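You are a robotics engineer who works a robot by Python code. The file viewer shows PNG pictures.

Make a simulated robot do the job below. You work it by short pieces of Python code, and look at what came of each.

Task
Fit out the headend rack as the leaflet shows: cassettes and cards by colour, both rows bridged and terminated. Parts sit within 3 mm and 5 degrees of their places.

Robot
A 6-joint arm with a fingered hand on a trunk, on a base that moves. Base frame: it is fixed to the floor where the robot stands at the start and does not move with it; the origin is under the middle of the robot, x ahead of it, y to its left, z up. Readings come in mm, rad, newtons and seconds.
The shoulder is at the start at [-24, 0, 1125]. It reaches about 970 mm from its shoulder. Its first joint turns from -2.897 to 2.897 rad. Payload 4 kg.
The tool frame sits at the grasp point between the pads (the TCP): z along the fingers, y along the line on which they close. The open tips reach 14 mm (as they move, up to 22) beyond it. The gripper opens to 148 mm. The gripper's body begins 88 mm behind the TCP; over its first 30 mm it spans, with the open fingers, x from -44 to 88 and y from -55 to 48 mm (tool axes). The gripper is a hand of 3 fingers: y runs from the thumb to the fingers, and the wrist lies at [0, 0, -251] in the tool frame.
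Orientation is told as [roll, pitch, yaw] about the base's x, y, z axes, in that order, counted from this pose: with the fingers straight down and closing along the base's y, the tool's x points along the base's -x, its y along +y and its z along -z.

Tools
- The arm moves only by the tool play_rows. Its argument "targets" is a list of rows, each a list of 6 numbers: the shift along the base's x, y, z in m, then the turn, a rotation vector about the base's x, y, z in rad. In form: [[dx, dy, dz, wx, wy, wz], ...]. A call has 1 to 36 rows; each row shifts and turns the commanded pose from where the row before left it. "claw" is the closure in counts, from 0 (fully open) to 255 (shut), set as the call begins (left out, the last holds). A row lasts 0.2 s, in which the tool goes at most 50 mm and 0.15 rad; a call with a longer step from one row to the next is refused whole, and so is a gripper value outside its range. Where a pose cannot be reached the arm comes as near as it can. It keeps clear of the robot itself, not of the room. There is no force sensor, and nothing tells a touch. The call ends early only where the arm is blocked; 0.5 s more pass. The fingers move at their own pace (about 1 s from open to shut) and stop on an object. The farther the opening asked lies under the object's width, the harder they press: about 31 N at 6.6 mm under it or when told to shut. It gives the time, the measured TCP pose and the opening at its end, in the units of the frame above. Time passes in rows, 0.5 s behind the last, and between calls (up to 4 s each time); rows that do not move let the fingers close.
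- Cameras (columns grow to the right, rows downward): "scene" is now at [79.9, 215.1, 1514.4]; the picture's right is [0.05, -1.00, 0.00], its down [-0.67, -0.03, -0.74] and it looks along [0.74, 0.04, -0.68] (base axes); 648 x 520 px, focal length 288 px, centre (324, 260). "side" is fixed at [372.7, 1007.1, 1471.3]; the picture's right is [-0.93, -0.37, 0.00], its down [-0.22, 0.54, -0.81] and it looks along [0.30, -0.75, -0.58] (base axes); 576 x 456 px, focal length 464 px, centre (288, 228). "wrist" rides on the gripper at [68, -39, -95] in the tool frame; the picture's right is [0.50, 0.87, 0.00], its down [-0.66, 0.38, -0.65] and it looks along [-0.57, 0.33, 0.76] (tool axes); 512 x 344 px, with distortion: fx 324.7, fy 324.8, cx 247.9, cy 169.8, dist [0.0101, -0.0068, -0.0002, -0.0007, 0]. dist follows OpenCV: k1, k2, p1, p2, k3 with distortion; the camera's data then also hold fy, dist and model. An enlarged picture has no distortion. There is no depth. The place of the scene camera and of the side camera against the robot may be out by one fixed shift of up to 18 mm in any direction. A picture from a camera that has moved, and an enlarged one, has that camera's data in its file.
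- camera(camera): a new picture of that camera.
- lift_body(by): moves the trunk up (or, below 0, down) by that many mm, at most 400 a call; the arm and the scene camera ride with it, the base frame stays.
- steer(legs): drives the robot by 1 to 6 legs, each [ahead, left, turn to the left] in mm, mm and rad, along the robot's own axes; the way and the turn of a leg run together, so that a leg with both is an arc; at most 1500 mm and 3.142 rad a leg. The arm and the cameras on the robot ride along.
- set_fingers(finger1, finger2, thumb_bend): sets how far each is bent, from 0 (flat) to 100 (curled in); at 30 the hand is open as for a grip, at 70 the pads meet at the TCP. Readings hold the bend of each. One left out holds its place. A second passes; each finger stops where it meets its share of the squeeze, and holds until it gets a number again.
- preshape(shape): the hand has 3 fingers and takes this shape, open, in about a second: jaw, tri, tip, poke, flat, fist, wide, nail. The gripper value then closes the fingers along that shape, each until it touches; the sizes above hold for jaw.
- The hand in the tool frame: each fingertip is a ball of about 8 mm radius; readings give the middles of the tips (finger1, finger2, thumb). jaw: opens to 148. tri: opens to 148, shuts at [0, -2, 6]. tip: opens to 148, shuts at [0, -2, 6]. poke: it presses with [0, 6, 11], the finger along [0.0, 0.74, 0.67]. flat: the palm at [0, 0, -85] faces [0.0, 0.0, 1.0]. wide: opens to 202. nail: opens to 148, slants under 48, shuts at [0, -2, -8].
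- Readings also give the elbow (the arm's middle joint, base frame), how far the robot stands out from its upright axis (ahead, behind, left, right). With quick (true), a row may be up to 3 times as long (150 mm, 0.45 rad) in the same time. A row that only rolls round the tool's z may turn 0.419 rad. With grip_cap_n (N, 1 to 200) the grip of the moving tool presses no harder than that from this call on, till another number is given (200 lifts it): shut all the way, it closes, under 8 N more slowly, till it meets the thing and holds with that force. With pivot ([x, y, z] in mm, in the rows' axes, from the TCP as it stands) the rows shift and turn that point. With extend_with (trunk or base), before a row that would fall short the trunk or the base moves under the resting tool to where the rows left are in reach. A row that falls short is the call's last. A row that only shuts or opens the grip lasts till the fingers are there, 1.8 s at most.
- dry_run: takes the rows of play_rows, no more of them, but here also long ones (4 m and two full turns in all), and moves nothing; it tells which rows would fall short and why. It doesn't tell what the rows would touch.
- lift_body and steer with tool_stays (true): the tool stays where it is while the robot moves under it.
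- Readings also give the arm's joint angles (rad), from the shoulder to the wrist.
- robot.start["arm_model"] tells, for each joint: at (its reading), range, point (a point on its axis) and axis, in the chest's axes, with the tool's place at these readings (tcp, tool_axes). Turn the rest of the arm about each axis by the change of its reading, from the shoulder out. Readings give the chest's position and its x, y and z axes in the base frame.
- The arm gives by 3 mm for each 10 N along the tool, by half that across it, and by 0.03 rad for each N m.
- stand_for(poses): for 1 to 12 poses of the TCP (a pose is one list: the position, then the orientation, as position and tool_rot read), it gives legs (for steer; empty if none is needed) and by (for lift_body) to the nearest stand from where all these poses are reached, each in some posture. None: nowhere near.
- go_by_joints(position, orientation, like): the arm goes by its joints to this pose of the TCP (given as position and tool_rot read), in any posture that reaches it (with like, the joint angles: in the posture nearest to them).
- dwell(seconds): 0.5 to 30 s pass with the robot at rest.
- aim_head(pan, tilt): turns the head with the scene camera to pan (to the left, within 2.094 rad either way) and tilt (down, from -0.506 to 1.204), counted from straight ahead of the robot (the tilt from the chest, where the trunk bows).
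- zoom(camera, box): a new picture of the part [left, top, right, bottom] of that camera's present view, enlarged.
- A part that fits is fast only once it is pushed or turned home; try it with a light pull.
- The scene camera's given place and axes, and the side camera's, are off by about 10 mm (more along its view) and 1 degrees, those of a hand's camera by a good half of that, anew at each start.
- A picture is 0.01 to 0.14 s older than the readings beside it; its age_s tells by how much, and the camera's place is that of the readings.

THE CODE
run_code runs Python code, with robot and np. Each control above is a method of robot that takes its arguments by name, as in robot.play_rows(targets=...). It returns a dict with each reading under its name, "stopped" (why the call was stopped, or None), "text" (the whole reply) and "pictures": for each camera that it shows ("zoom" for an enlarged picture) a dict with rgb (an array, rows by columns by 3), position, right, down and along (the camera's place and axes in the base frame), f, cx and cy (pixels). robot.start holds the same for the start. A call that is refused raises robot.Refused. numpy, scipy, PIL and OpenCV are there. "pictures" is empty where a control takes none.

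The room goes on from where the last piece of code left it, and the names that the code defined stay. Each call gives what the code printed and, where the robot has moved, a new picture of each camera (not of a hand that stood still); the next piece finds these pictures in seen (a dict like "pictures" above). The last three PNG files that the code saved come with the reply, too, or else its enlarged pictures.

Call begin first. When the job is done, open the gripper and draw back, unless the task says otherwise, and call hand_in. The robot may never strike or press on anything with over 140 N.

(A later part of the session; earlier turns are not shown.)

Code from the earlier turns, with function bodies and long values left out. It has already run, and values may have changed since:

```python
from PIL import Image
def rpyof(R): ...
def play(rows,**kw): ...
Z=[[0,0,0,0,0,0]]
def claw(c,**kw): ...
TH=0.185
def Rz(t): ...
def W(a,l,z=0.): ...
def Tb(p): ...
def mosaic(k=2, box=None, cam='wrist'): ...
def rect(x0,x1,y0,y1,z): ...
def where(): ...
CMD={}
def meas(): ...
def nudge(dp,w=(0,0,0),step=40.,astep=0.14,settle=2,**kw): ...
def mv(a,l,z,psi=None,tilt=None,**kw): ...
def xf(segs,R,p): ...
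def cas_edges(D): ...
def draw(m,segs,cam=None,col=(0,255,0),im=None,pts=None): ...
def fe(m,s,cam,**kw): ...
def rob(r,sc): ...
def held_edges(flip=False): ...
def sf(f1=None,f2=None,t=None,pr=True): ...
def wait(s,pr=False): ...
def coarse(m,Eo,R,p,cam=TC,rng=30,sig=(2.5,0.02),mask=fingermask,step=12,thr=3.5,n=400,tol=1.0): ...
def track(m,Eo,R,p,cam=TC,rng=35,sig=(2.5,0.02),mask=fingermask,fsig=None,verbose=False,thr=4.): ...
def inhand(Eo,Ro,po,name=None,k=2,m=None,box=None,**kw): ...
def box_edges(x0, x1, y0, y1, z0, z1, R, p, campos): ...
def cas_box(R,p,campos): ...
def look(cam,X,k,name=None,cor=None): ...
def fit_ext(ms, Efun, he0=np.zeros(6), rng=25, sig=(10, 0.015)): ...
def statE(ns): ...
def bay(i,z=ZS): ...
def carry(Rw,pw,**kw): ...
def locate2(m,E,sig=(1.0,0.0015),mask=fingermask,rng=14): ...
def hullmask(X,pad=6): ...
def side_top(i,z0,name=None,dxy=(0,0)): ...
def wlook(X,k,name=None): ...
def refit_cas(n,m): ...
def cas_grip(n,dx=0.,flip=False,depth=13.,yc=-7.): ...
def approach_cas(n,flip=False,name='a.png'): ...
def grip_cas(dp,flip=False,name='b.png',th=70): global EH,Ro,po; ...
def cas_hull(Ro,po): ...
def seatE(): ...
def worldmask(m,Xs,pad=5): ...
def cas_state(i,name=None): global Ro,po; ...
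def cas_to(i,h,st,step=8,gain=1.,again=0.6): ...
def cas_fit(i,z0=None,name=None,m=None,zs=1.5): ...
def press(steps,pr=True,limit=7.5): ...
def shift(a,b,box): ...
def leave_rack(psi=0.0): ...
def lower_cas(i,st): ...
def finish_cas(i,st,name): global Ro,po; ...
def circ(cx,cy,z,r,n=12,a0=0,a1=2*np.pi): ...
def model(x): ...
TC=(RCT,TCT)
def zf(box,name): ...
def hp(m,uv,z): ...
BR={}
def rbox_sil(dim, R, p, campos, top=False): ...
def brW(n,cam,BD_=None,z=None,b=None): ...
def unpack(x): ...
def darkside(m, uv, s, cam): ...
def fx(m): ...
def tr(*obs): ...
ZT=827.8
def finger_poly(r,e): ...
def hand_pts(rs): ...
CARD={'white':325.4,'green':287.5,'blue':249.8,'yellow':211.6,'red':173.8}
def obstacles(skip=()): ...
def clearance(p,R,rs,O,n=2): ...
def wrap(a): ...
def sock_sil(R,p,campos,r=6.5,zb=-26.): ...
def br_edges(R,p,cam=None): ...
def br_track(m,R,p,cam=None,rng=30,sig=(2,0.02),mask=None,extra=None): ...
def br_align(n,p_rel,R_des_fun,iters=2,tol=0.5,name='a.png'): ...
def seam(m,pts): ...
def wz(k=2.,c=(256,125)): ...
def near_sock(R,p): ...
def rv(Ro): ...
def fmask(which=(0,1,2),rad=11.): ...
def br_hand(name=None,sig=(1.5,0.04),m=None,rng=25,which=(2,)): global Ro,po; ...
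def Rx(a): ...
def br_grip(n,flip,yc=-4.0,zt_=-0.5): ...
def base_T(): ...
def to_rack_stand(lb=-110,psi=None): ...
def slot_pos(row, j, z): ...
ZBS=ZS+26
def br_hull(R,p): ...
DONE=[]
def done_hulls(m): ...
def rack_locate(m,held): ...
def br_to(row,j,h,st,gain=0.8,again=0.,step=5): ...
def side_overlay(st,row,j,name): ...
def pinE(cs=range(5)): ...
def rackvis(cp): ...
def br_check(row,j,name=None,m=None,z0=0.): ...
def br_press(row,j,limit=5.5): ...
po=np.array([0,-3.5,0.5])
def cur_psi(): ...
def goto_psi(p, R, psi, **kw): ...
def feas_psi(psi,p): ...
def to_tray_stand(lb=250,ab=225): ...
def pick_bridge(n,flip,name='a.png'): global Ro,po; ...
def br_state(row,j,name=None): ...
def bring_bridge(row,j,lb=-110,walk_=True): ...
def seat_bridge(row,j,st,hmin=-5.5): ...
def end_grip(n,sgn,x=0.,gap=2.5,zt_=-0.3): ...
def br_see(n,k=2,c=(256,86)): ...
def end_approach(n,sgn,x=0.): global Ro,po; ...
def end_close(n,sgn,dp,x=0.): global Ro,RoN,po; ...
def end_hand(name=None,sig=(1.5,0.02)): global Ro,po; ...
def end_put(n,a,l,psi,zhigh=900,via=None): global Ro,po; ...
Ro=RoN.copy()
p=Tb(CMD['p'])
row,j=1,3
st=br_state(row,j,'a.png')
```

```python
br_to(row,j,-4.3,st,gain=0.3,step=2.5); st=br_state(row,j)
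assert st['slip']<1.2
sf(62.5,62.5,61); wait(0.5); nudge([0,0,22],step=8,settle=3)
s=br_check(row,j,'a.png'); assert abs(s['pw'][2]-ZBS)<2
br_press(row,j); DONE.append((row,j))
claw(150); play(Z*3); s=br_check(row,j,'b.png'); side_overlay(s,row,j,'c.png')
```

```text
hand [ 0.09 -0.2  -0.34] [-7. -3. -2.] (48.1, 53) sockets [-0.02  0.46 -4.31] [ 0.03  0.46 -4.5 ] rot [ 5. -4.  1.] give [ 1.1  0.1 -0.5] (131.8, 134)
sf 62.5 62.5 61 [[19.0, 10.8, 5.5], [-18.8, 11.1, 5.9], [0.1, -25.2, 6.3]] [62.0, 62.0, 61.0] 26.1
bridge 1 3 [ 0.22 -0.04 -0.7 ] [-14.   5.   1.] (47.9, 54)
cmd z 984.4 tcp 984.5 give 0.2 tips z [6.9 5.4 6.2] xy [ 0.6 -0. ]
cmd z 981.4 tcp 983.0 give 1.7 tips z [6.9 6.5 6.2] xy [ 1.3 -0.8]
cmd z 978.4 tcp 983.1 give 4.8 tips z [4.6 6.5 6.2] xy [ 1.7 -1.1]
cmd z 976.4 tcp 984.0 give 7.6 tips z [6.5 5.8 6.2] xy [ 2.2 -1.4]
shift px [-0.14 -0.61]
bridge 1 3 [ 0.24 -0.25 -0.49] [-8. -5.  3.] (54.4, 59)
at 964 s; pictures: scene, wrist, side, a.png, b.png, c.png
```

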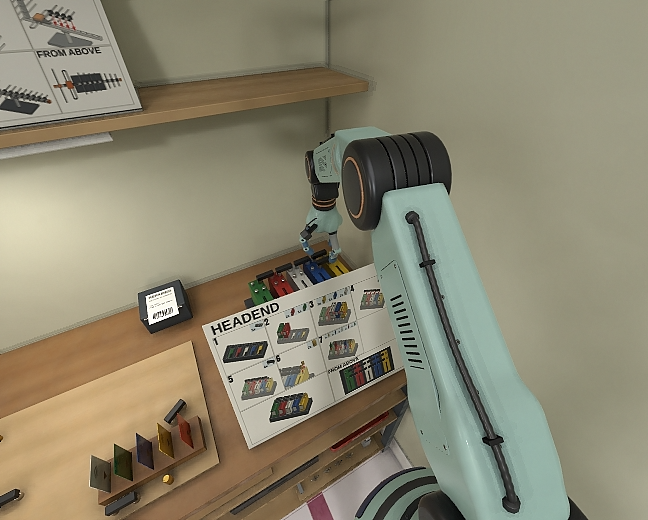

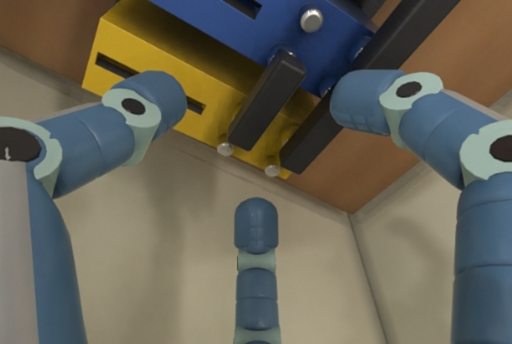

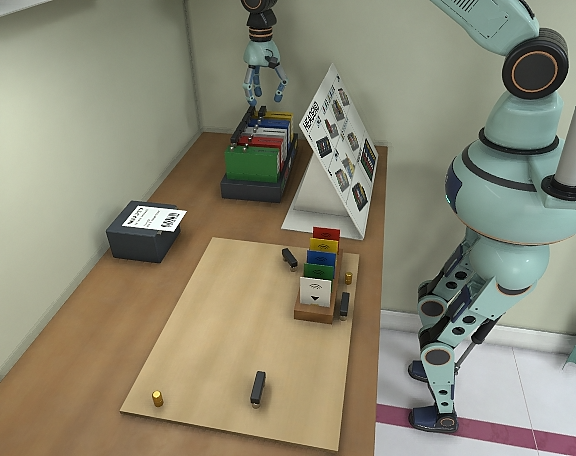

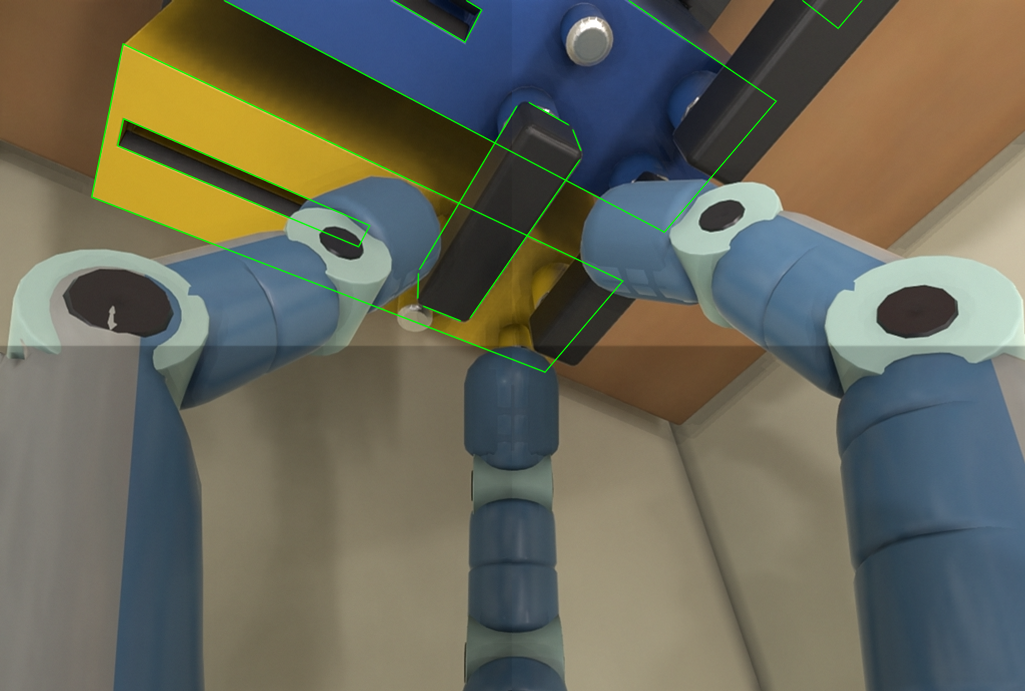

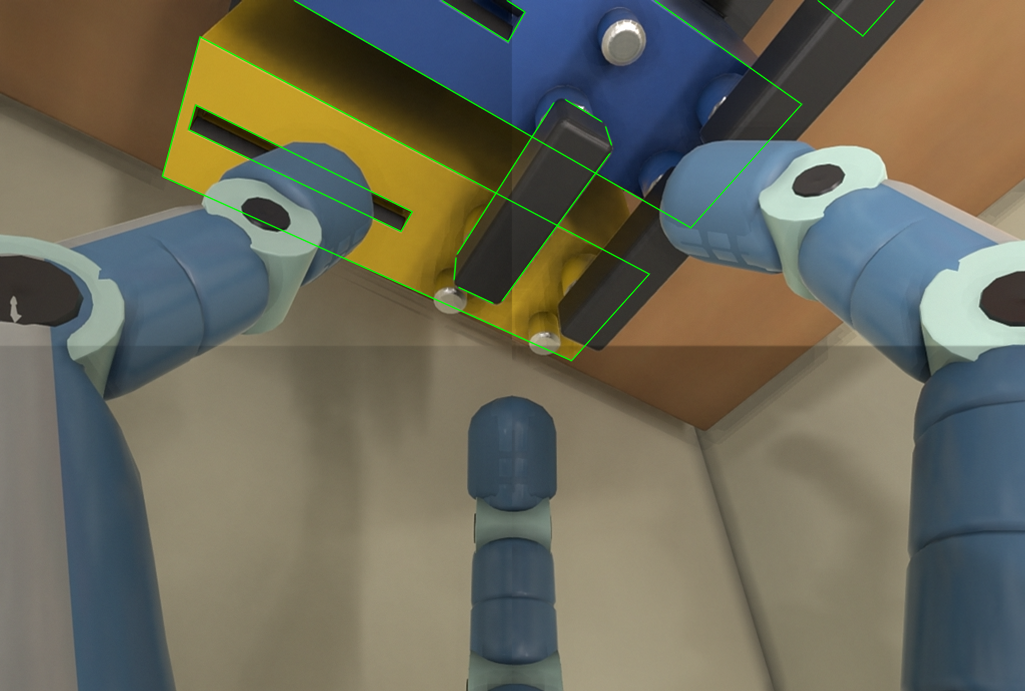

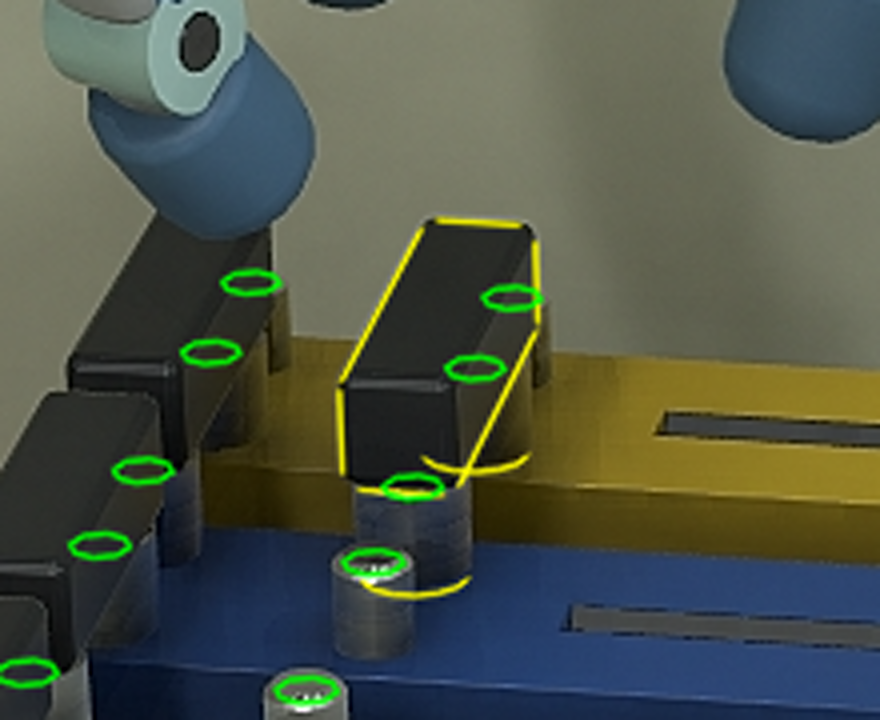

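```python
to_tray_stand(lb=290)
pick_bridge('mid',1)
where()
```

```text
base [226.061 279.995] 0.166 t 974.0
clear [(106.1, 't1'), (124.6, 'holder')]
mid moved [-0.092 -0.833  0.001] z 853.2 (63.4, 66)
mid moved [ 0.612  1.022 -0.002] z 853.3 (67.4, 71)
in hand [-0.45 -2.11  0.87] [ 54. -14.   0.] (75.3, 91) [[23.9, 14.7, 6.4], [-24.0, 14.2, 6.5], [-0.3, -29.1, 5.9]]
in hand [-0.43 -4.47  0.01] [ 46. -21.   5.] (74.2, 92) [[23.9, 14.7, 6.4], [-24.0, 14.2, 6.5], [-0.3, -29.1, 5.9]]
sf 64.5 64.5 67.5 [[17.3, 10.4, 7.2], [-16.9, 9.1, 6.3], [-0.2, -16.5, 7.3]] [63.0, 64.0, 67.0] 16.0
in hand [ 0.33 -2.49 -0.26] [ 49. -18. -11.] (63.9, 71) [[17.3, 10.4, 7.2], [-17.3, 10.7, 6.0], [-0.2, -15.0, 6.9]]
in hand [ 0.34 -2.5  -0.26] [ 44. -19. -11.] (64.2, 71) [[17.3, 10.4, 7.2], [-17.3, 10.7, 6.0], [-0.2, -15.0, 6.9]]
T [689.6 506.3 912.8] rpy [ 0.049  0.    -1.542] w 16.2 q [-0.478, 0.667, 0.0, 1.806, -0.098, 0.565, 0.508] t 991.3
at 991 s; pictures: scene, wrist, side, a.png
```

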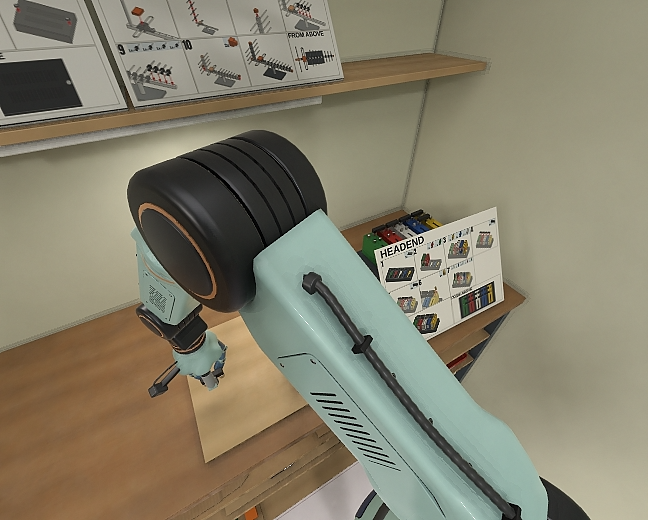

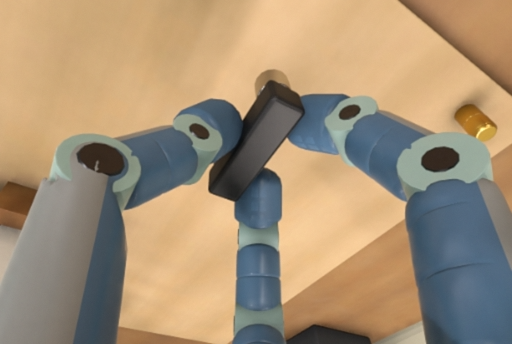

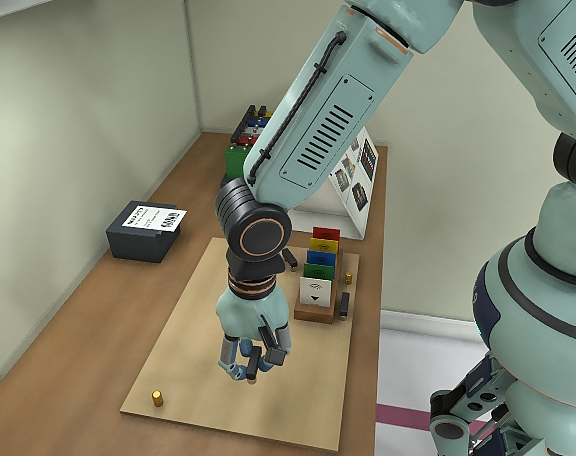

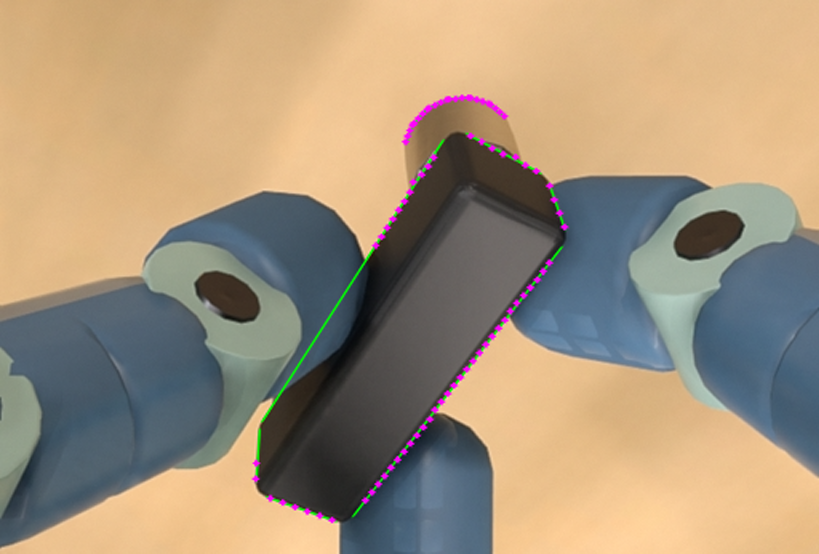

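```python
def seat_front(j,st):
    row=1
    assert st['slip']<1.0 and np.abs(st['e'][:,:2]).max()<1.1
    br_to(row,j,-0.5,st,gain=0.4,step=2.5); st=br_state(row,j)
    assert st['slip']<1.2
    br_to(row,j,-4.3,st,gain=0.3,step=2.5); st=br_state(row,j,'a.png')
    assert st['slip']<1.2 and st['e'][:,2].mean()<-2.6
    sf(62.5,62.5,61,pr=False); wait(0.5); nudge([0,0,22],step=8,settle=3)
    s=br_check(row,j); assert abs(s['pw'][2]-ZBS)<2
    br_press(row,j); DONE.append((row,j))
    claw(150); play(Z*3); s=br_check(row,j,'b.png'); side_overlay(s,row,j,'c.png')
st=bring_bridge(1,2,lb=-120)
where()
```

```text
base [ 240.392 -124.545] 0.16 t 999.0
in hand [ 0.17 -2.22  0.42] [ 45. -29.  -4.] (63.3, 71) [[17.3, 10.4, 7.2], [-15.6, 11.2, 5.9], [-0.2, -15.0, 6.9]]
  hand [-0.11  0.22  0.23] [ 3.  2. -1.] (43.6, 52) sockets [ 0.71  1.04 14.73] [ 0.66  1.04 14.79] rot [-2. -1. -1.] give [ 0.7  1.1 -0.2] (133.0, 139)
  hand [ 0.17 -0.24 -0.46] [-14.  -6.   3.] (44.1, 52) sockets [ 0.12 -0.3   8.47] [ 0.06 -0.3   8.53] rot [-2.  1. -2.] give [0.6 0.6 0.3] (133.0, 143)
  hand [ 0.18 -0.16 -0.55] [-5. -3.  4.] (44.6, 52) sockets [ 0.84 -0.78  5.77] [ 0.79 -0.78  5.8 ] rot [-1. -1. -1.] give [ 1.4 -0.1  1. ] (134.2, 141)
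  hand [ 0.17 -0.16 -0.54] [-5. -3.  4.] (43.7, 52) sockets [ 0.29 -0.55  4.77] [ 0.24 -0.55  4.86] rot [-2.  0. -1.] give [ 1.3 -0.3  0.9] (135.6, 141)
T [ 862.5 -227.7  981.5] rpy [ 0.046  0.025 -1.538] w 16.1 q [0.15, 0.817, 0.0, 1.232, 0.052, 0.99, -0.234] t 1010.7
at 1011 s; pictures: scene, wrist, side, a.png, b.png
```

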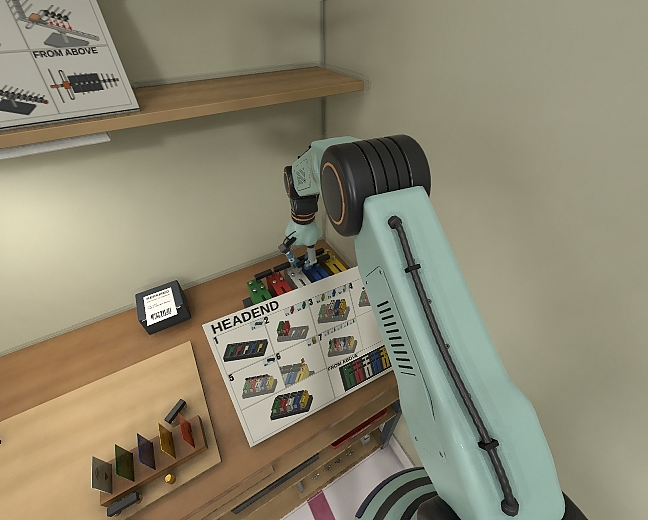

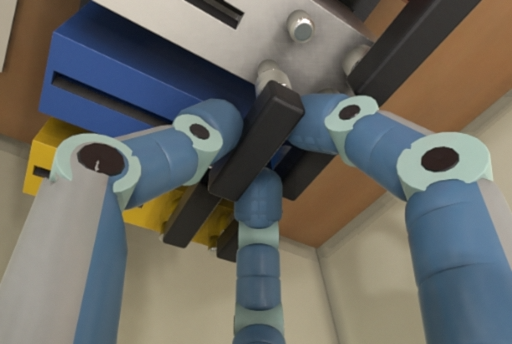

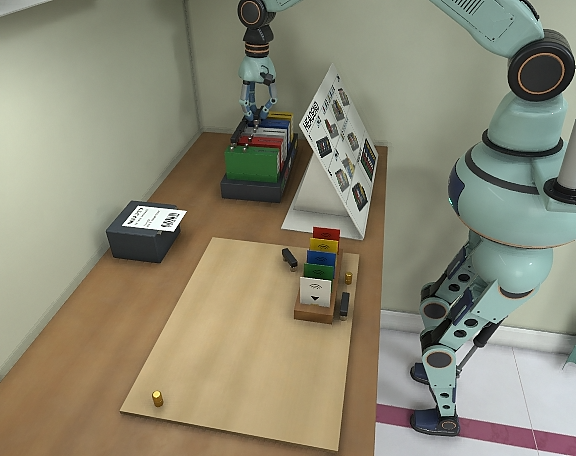

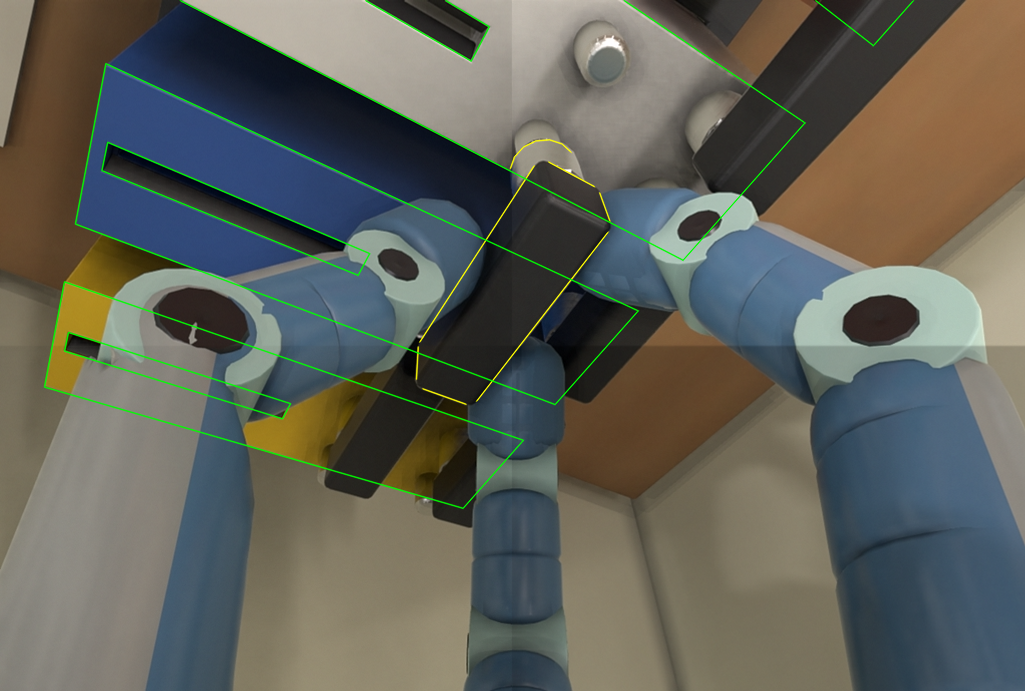

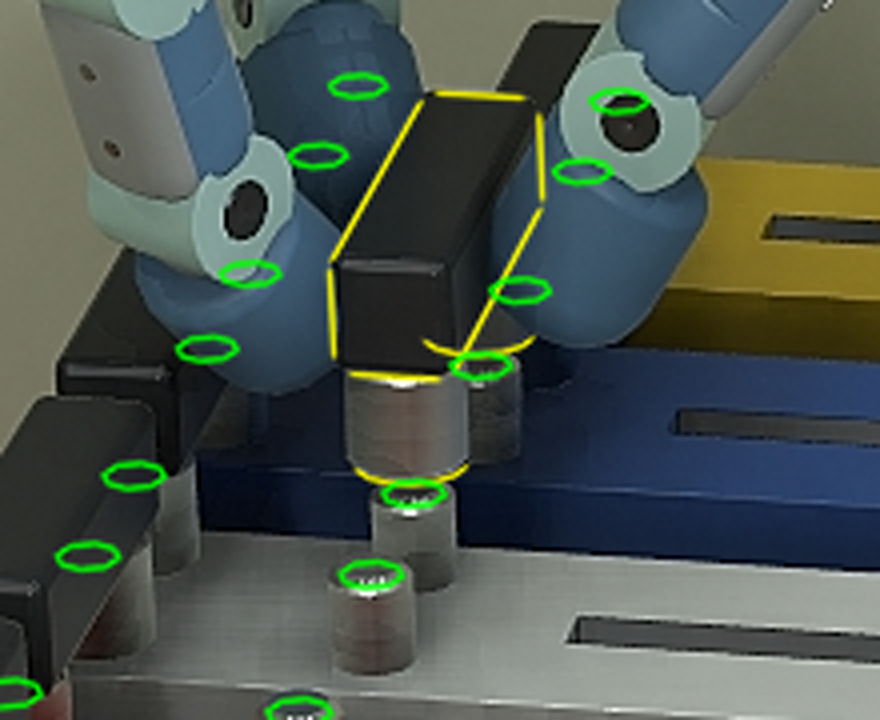

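```python
seat_front(2,st)
```

```text
hand [ 0.18 -0.13 -0.61] [-0. -1.  5.] (42.3, 52) sockets [ 0.38 -0.53 -1.53] [ 0.33 -0.53 -1.46] rot [-2.  1. -1.] give [ 1.5 -0.5 -0.1] (134.8, 142)
  hand [ 0.18 -0.18 -0.56] [-1. -3.  2.] (42.5, 52) sockets [-0.16 -0.23 -3.83] [-0.2  -0.23 -3.79] rot [-1. -0. -1.] give [ 1.1 -0.4  0.4] (134.6, 141)
bridge 1 2 [-0.55  0.01  0.31] [-16. -24. -20.] (48.8, 56)
cmd z 984.4 tcp 985.5 give 1.1 tips z [6.8 5.6 6.4] xy [1.7 0.8]
cmd z 981.4 tcp 982.6 give 1.2 tips z [6.8 5.6 6.4] xy [1.4 0.8]
cmd z 978.4 tcp 982.5 give 4.2 tips z [6.2 4.2 6.4] xy [1.9 0.8]
cmd z 976.4 tcp 982.6 give 6.3 tips z [6.2 6.3 6.4] xy [1.8 0.3]
shift px [-0.46 -0.38]
bridge 1 2 [-0.43  0.15  0.68] [-13. -29. -15.] (53.3, 60)
at 1031 s; pictures: scene, wrist, side, a.png, b.png, c.png
```

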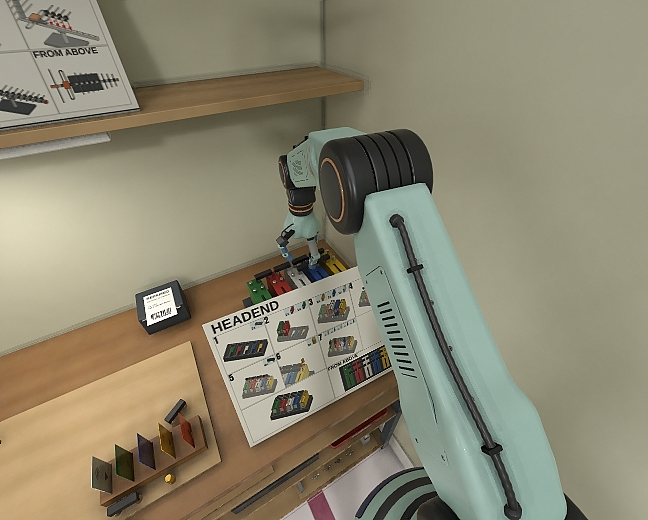

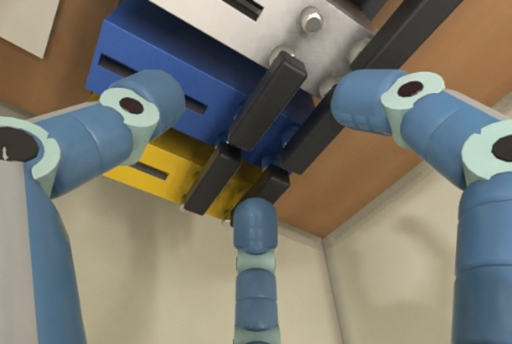

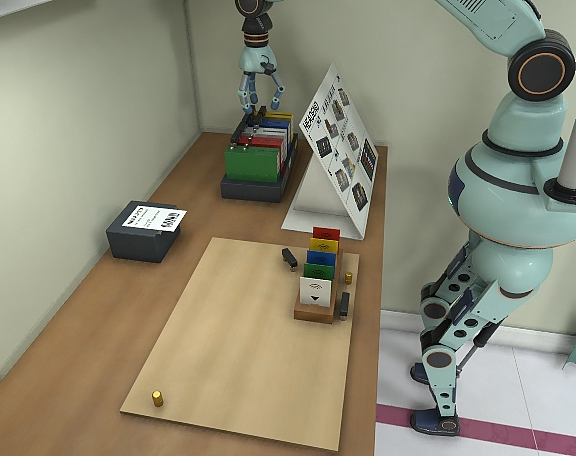

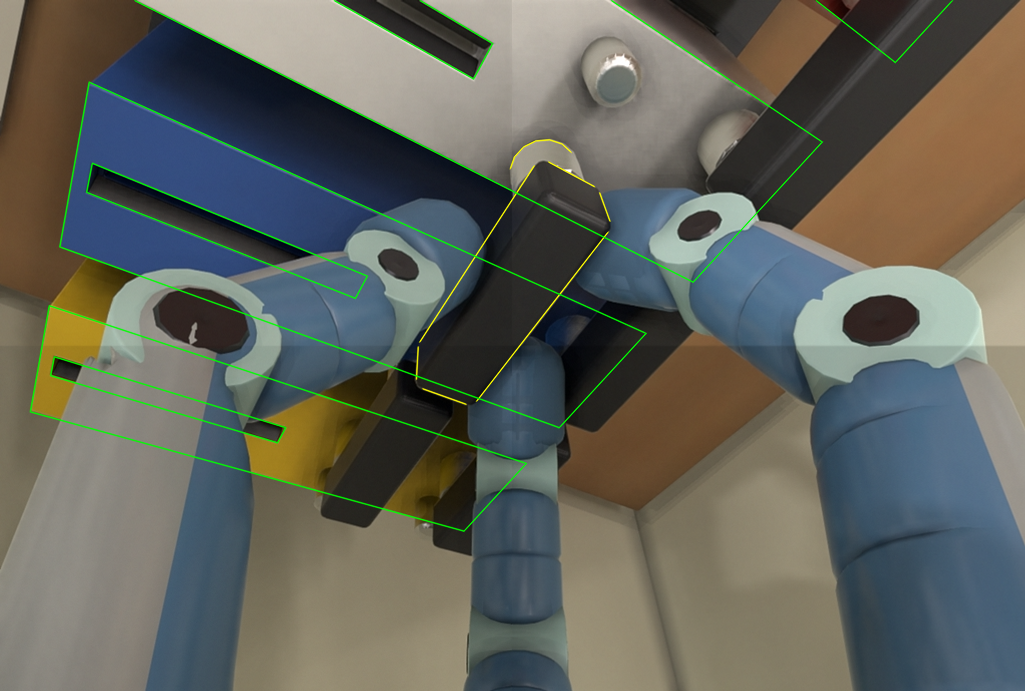

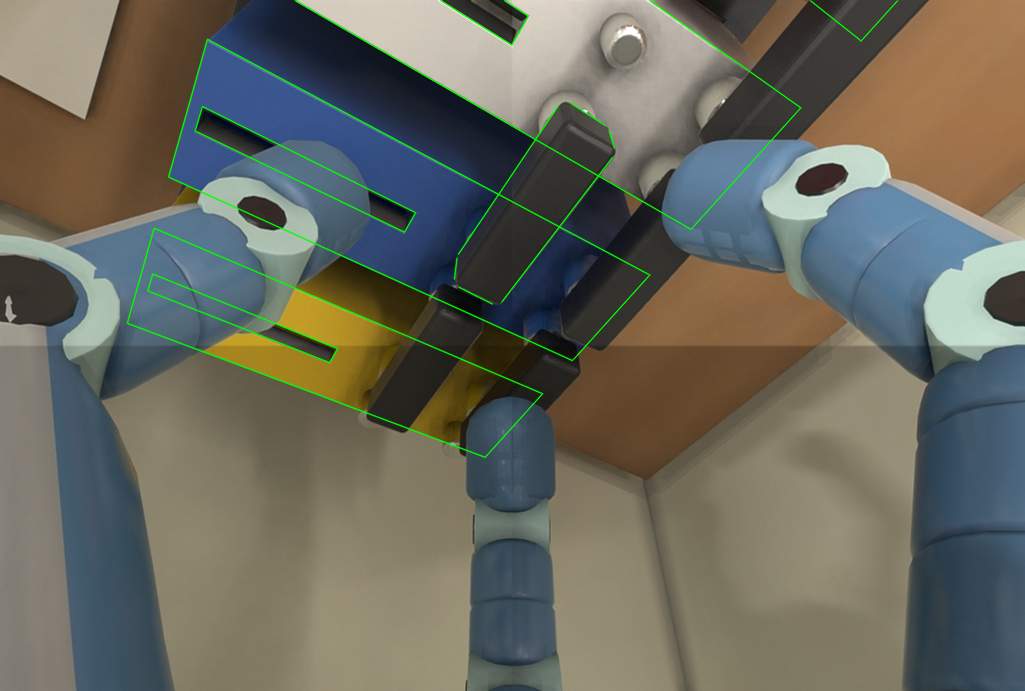

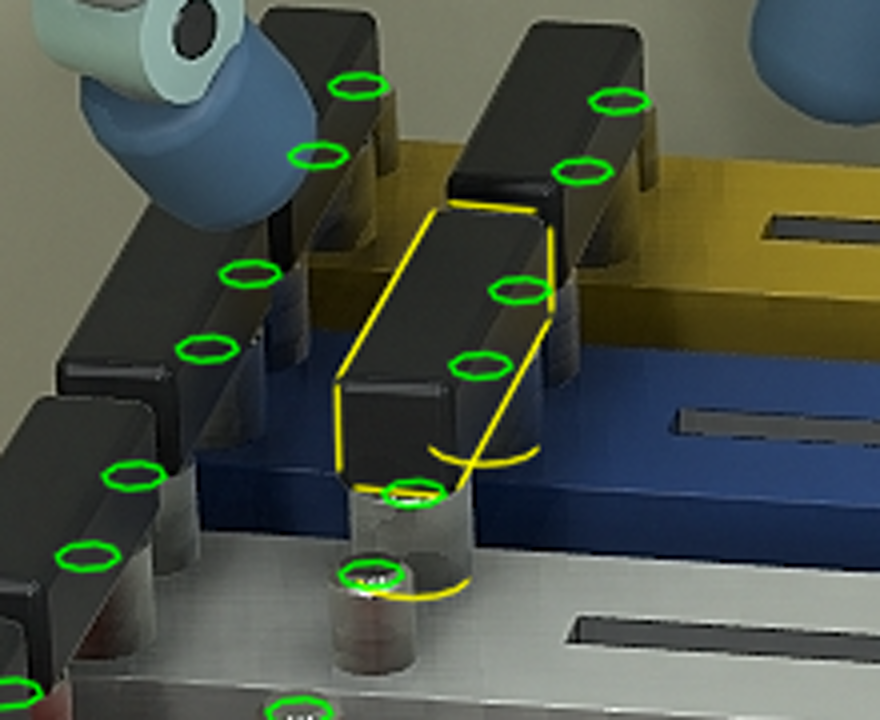

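```python
to_tray_stand(lb=250)
for n in ('g','f'):
    for sgn in (1,-1):
        for x in (-3,0,3):
            p,R=end_grip(n,sgn,x); print(n,sgn,x,round(wrap(rpyof(R)[2]-TH),2),feas_psi(wrap(rpyof(R)[2]-TH),p),clearance(p,R,[10,10,67],obstacles([n])))
```

```text
base [223.778 241.152] 0.154 t 1040.8
g 1 -3 0.63 0.6275085283243644 [(-11.8, 'card_yellow'), (-7.6, 'holder')]
g 1 0 0.63 0.6275085283243644 [(-10.0, 'card_yellow'), (-5.9, 'holder')]
g 1 3 0.63 0.6275085283243644 [(-8.3, 'card_yellow'), (-3.7, 'holder')]
g -1 -3 -2.51 -2.5140841252654287 [(4.3, 'holder'), (17.0, 'card_yellow')]
g -1 0 -2.51 -2.5140841252654287 [(1.9, 'holder'), (14.0, 'card_yellow')]
g -1 3 -2.51 -2.5140841252654287 [(-0.5, 'holder'), (11.0, 'card_yellow')]
f 1 -3 0.0 0.004336949216163788 [(-1.8, 'holder'), (12.3, 'card_white')]
f 1 0 0.0 0.004336949216163788 [(-4.6, 'holder'), (10.8, 'card_white')]
f 1 3 0.0 0.004336949216163788 [(-7.0, 'holder'), (9.3, 'card_white')]
f -1 -3 -3.14 -3.1372557043736298 [(-7.3, 'holder'), (-7.1, 'card_blue')]
f -1 0 -3.14 -3.1372557043736298 [(-7.1, 'card_blue'), (-4.9, 'holder')]
f -1 3 -3.14 -3.1372557043736298 [(-7.1, 'card_blue'), (-2.1, 'holder')]
at 1042 s; pictures: scene, wrist, side
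```

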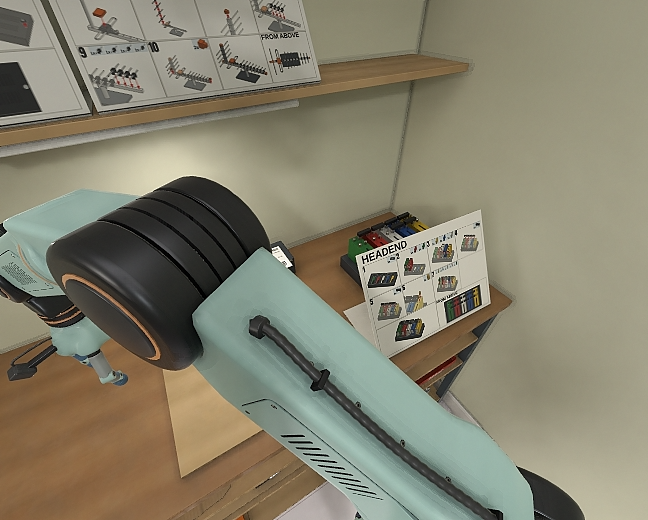

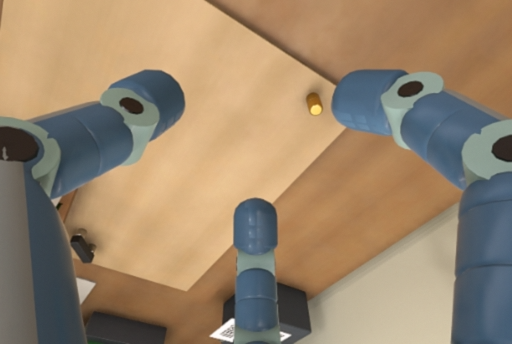

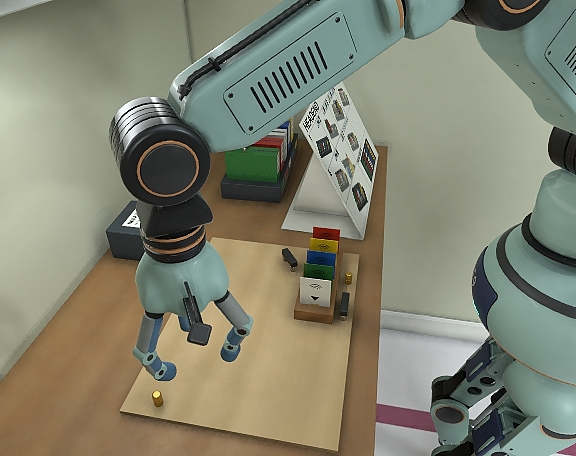

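```python
dp=end_approach('g',-1,-1.5)
where()
```

```text
sf 69 69 38 [[27.4, 16.1, 9.3], [-28.1, 16.0, 8.8], [-0.1, -60.6, 7.2]] [56.0, 56.0, 44.0] 67.6
g moved [-0.631  0.095  0.004] z 852.9 (56.6, 58)
g moved [-0.362 -0.246  0.   ] z 853.2 (59.9, 61)
left to go [ -0.414   0.341 -25.291]
T [710.8 172.5 878.6] rpy [-0.003  0.    -2.51 ] w 61.2 q [0.101, 0.714, 0.0, 1.833, 0.016, 0.531, 0.792] t 1049.5
at 1050 s; pictures: scene, wrist, side, a.png
```

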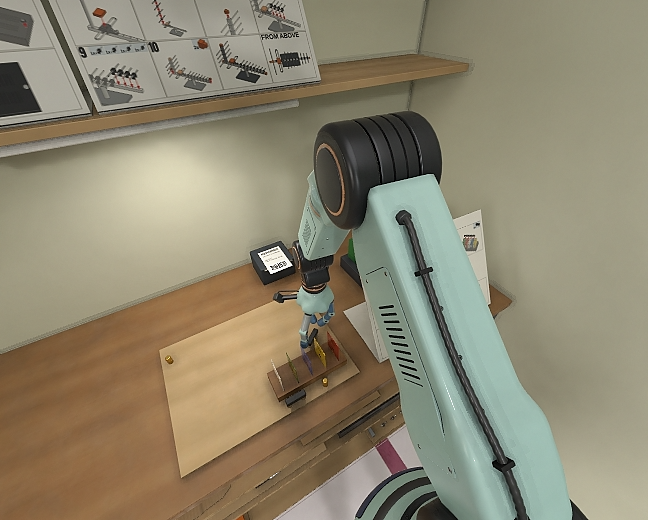

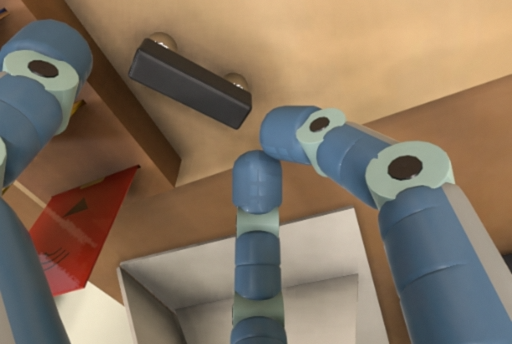

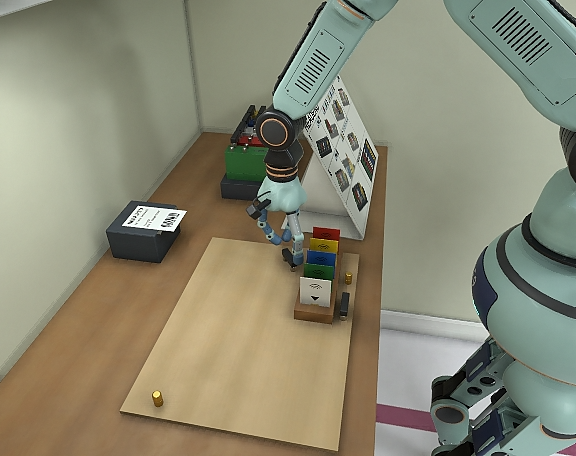

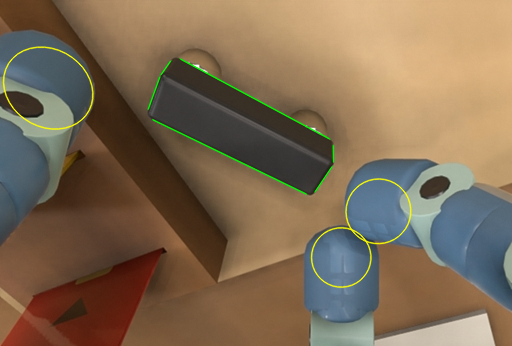

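```python
m=mosaic(2)
def holderE():
    E=xf(rect(588-0,658,153,343,851.4)+rect(588,658,153,343,ZT),Rz(TH),np.zeros(3))
    for n,l in CARD.items():
        c=[W(595.5,l,851.4),W(649.6,l,851.4),W(649.6,l,916.5),W(595.5,l,916.5)]; E+=[(c[i],c[(i+1)%4]) for i in range(4)]
    return E
Image.fromarray(draw(m,holderE())).save('a.png')
p,R=end_grip('g',-1,-1.5); print(Tb(p),Tb(p+R@[0,-67,6]),clearance(p,R,[10,10,67],obstacles(['g'])))
```

```text
[711.022 172.986 853.552] [671.482 227.076 847.552] [(2.0, 'holder'), (14.5, 'card_yellow')]
at 1050 s; pictures: a.png
```

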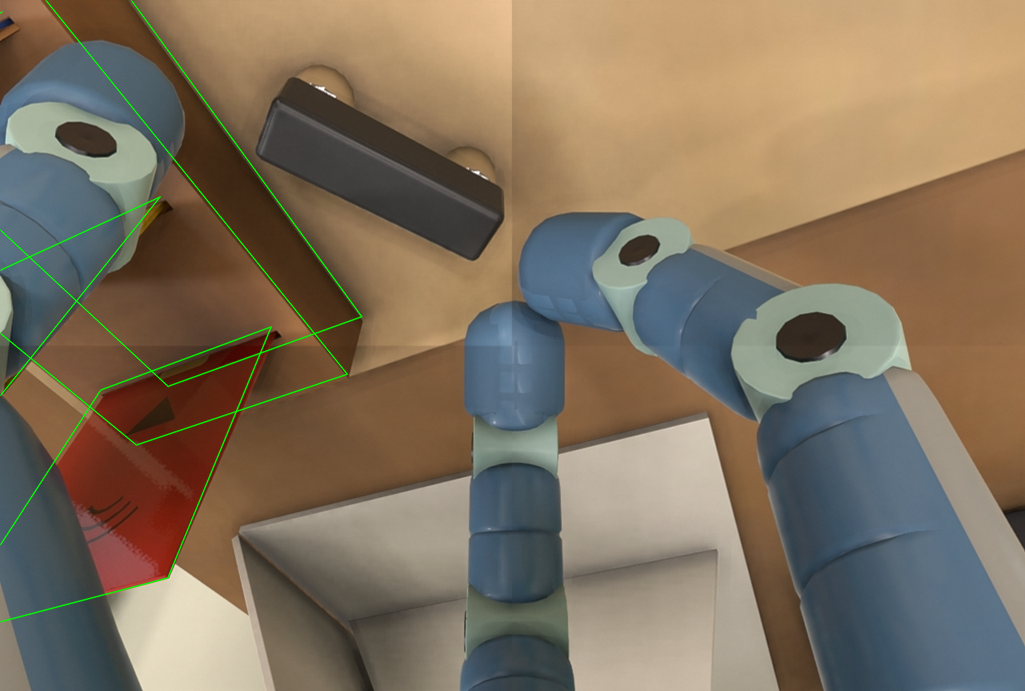

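```python
m=end_close('g',-1,dp,-1.5)
where()
```

```text
in hand [ -2.   -29.48   0.02] [-1. 10.  2.] (81.9, 95) [[8.8, 5.2, 5.7], [-9.0, 5.3, 6.0], [0.4, -70.8, 5.5]]
sf None None 41 [[8.8, 5.2, 5.7], [-9.0, 5.3, 6.0], [0.3, -63.5, 5.1]] [69.0, 69.0, 42.0] 54.0
sf None None 43.5 [[8.8, 5.2, 5.7], [-8.9, 6.5, 6.2], [-0.4, -59.4, 6.3]] [69.0, 69.0, 43.0] 49.5
sf None None 46.5 [[10.4, 2.7, 5.6], [-9.6, 8.4, 8.5], [-0.5, -52.5, 5.8]] [69.0, 67.0, 45.0] 41.4
in hand [ -3.14 -23.01  -0.13] [-7. 30. 24.] (61.5, 85) [[10.4, 2.7, 5.6], [-9.6, 8.4, 8.5], [-0.5, -52.5, 5.8]]
in hand [ -3.11 -21.29   1.54] [ 50. -10.  75.] (72.2, 85) [[8.9, 8.3, 6.4], [-11.1, 8.4, 9.4], [-0.1, -52.8, 6.8]]
T [711.4 170.7 859.6] rpy [-0.003  0.    -2.51 ] w 46.1 q [0.103, 0.756, 0.0, 1.826, 0.017, 0.496, 0.789] t 1056.8
at 1057 s; pictures: scene, wrist, side, a.png, b.png
```

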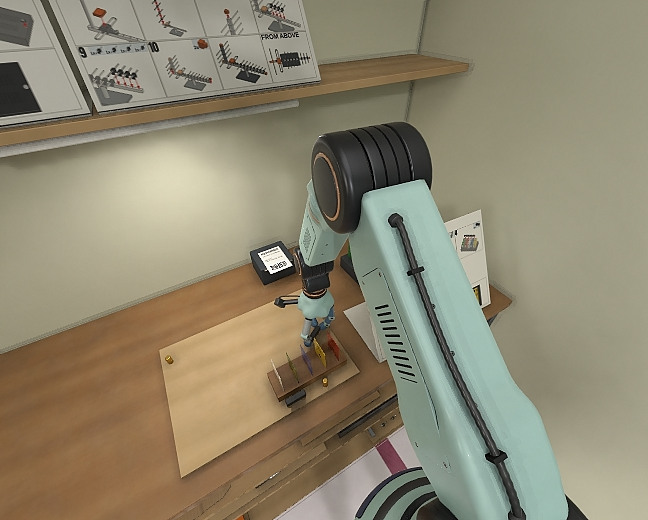

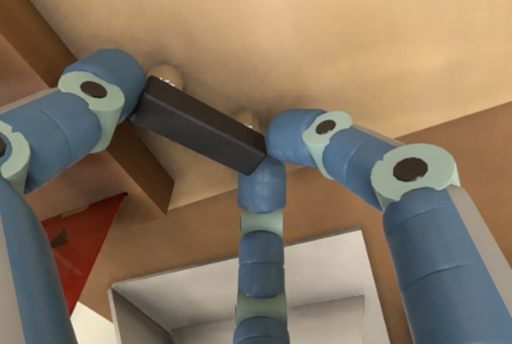

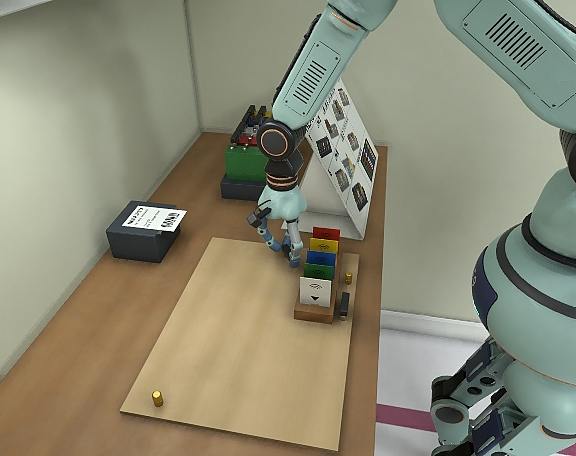

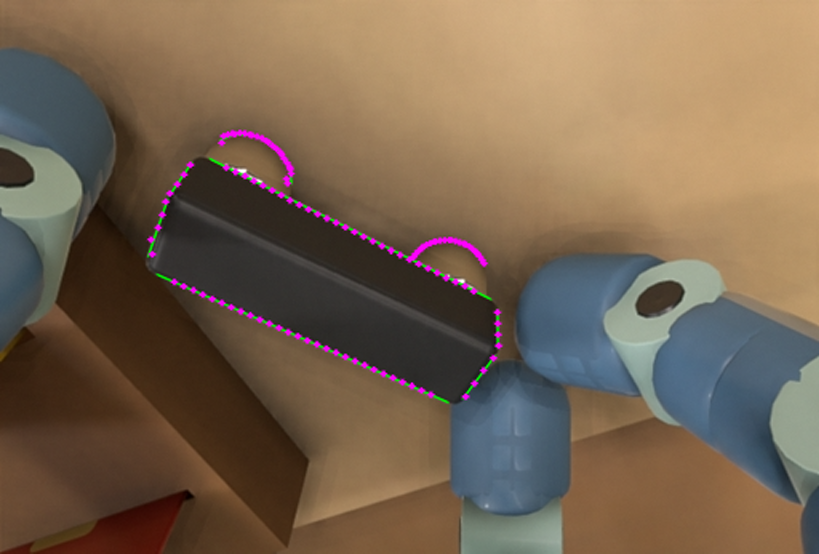

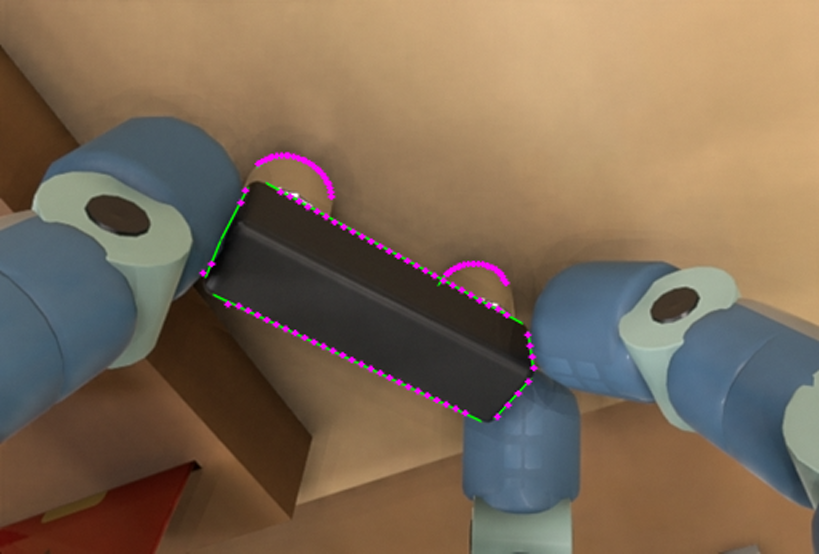

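```python
def low_z():
    pt,Rt=meas(); return [round(float((pt+Rt@(po+Ro@[sx*18,0,-26]))[2]-ZT),1) for sx in (-1,1)]
m=end_hand('a.png'); print(low_z())
nudge([0,0,-min(low_z())+0.8],step=3,settle=2); m=end_hand('b.png'); print(low_z())
```

```text
in hand [ -3.1  -21.23   1.52] [ 52. -10.  76.] (76.9, 87) [[8.9, 8.3, 6.4], [-11.1, 8.4, 9.4], [-0.1, -52.8, 6.8]]
[4.0, 6.0]
in hand [ -2.66 -21.2    0.96] [ 69. -33.  87.] (71.6, 87) [[8.0, 8.1, 6.3], [-11.1, 8.4, 9.4], [-0.1, -52.8, 6.8]]
[-0.1, 2.4]
at 1058 s; pictures: scene, wrist, side, a.png, b.png
```

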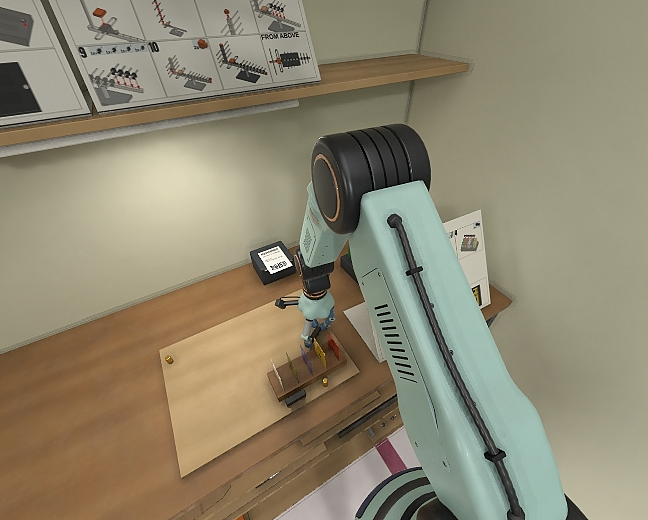

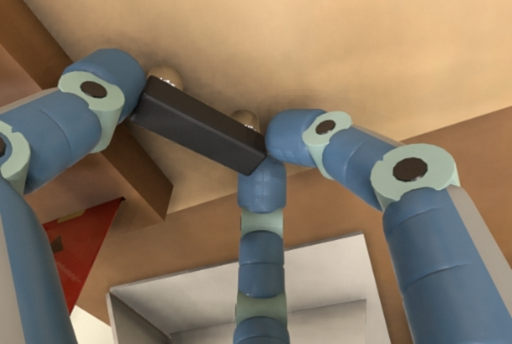

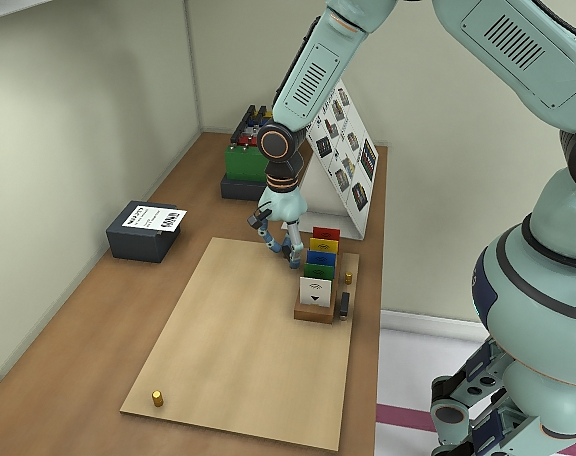

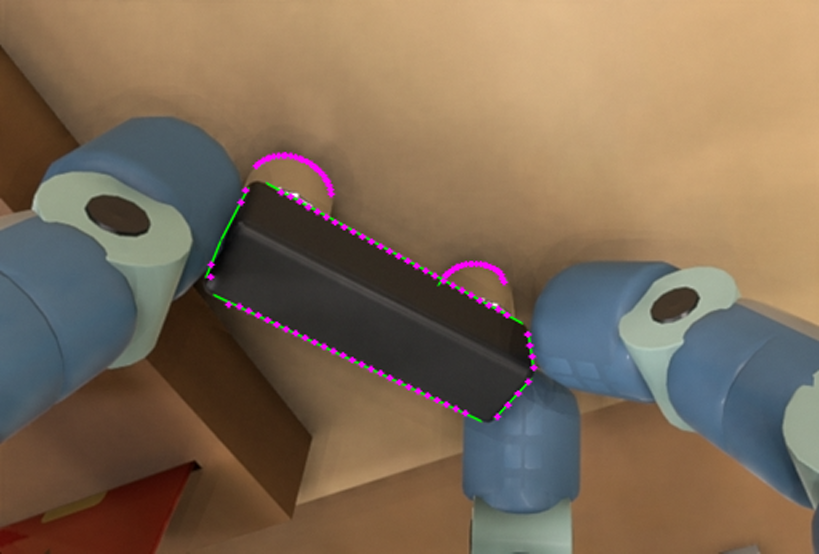

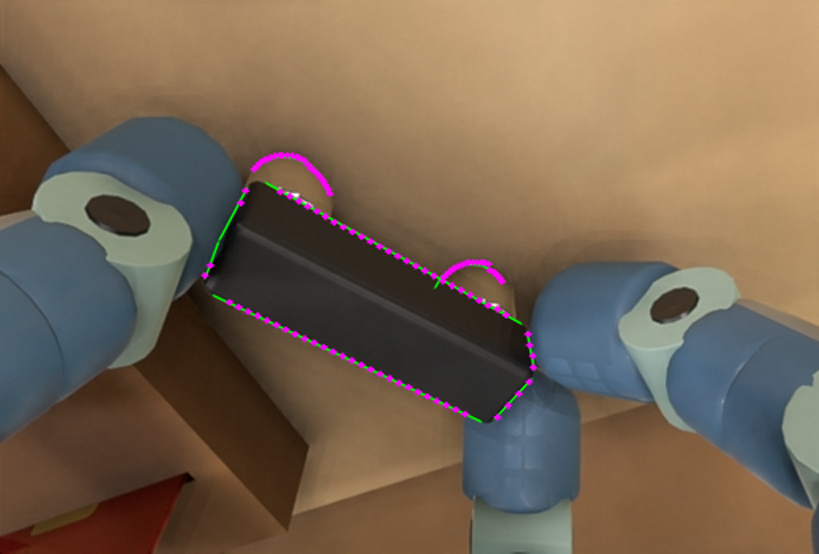

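```python
nudge([0,0,3.5],step=3,settle=1)
nudge(W(35,0,0),step=8,settle=2); m=end_hand(); print(low_z())
nudge(W(35,50,0),step=10,settle=3); m=end_hand('a.png'); print(low_z())
nudge([0,0,-np.mean(low_z())-0.8],step=3,settle=3); end_hand(); print(low_z())
pt,Rt=meas(); R=CMD['R']
sf(t=39); wait(0.5); nudge(R@[0,2.5,0],step=2,settle=2); nudge([0,0,28],step=7,settle=3)
Rw=Rt@Ro; pw=pt+Rt@po; BR['g']=np.r_[pw[:2],np.arctan2(Rw[1,0],Rw[0,0])]
m,pt,Rt,R1,p1=br_see('g',1.5,(200,110)); Image.fromarray(draw(m,xf(br_edges(R1,p1),R1,p1),TC)).save('b.png')
print(Tb(np.r_[BR['g'][:2],0]),BR['g'][2]-TH)
```

```text
in hand [ -3.08 -21.32   1.32] [50. -3. 74.] (80.4, 87) [[8.0, 8.1, 6.3], [-11.1, 8.4, 9.4], [-0.1, -52.8, 6.8]]
[3.9, 5.8]
in hand [ -3.06 -21.18   1.38] [ 59. -13.  82.] (72.3, 87) [[8.0, 8.1, 6.3], [-11.1, 8.4, 9.4], [-0.1, -52.8, 6.8]]
[2.2, 4.3]
in hand [ -2.89 -21.12   1.24] [ 58. -38.  79.] (71.9, 87) [[8.0, 8.1, 6.3], [-11.1, 8.4, 9.4], [-0.1, -52.8, 6.8]]
[-0.5, 1.6]
sf None None 39 [[9.1, 5.4, 6.6], [-9.8, 5.3, 7.2], [0.2, -66.9, 5.9]] [69.0, 68.0, 41.0] 56.9
g moved [-4.015  2.977 -0.027] z 852.7 (57.7, 59)
[762.795 240.876   0.   ] 2.093856595915401
at 1069 s; pictures: scene, wrist, side, a.png, b.png
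```

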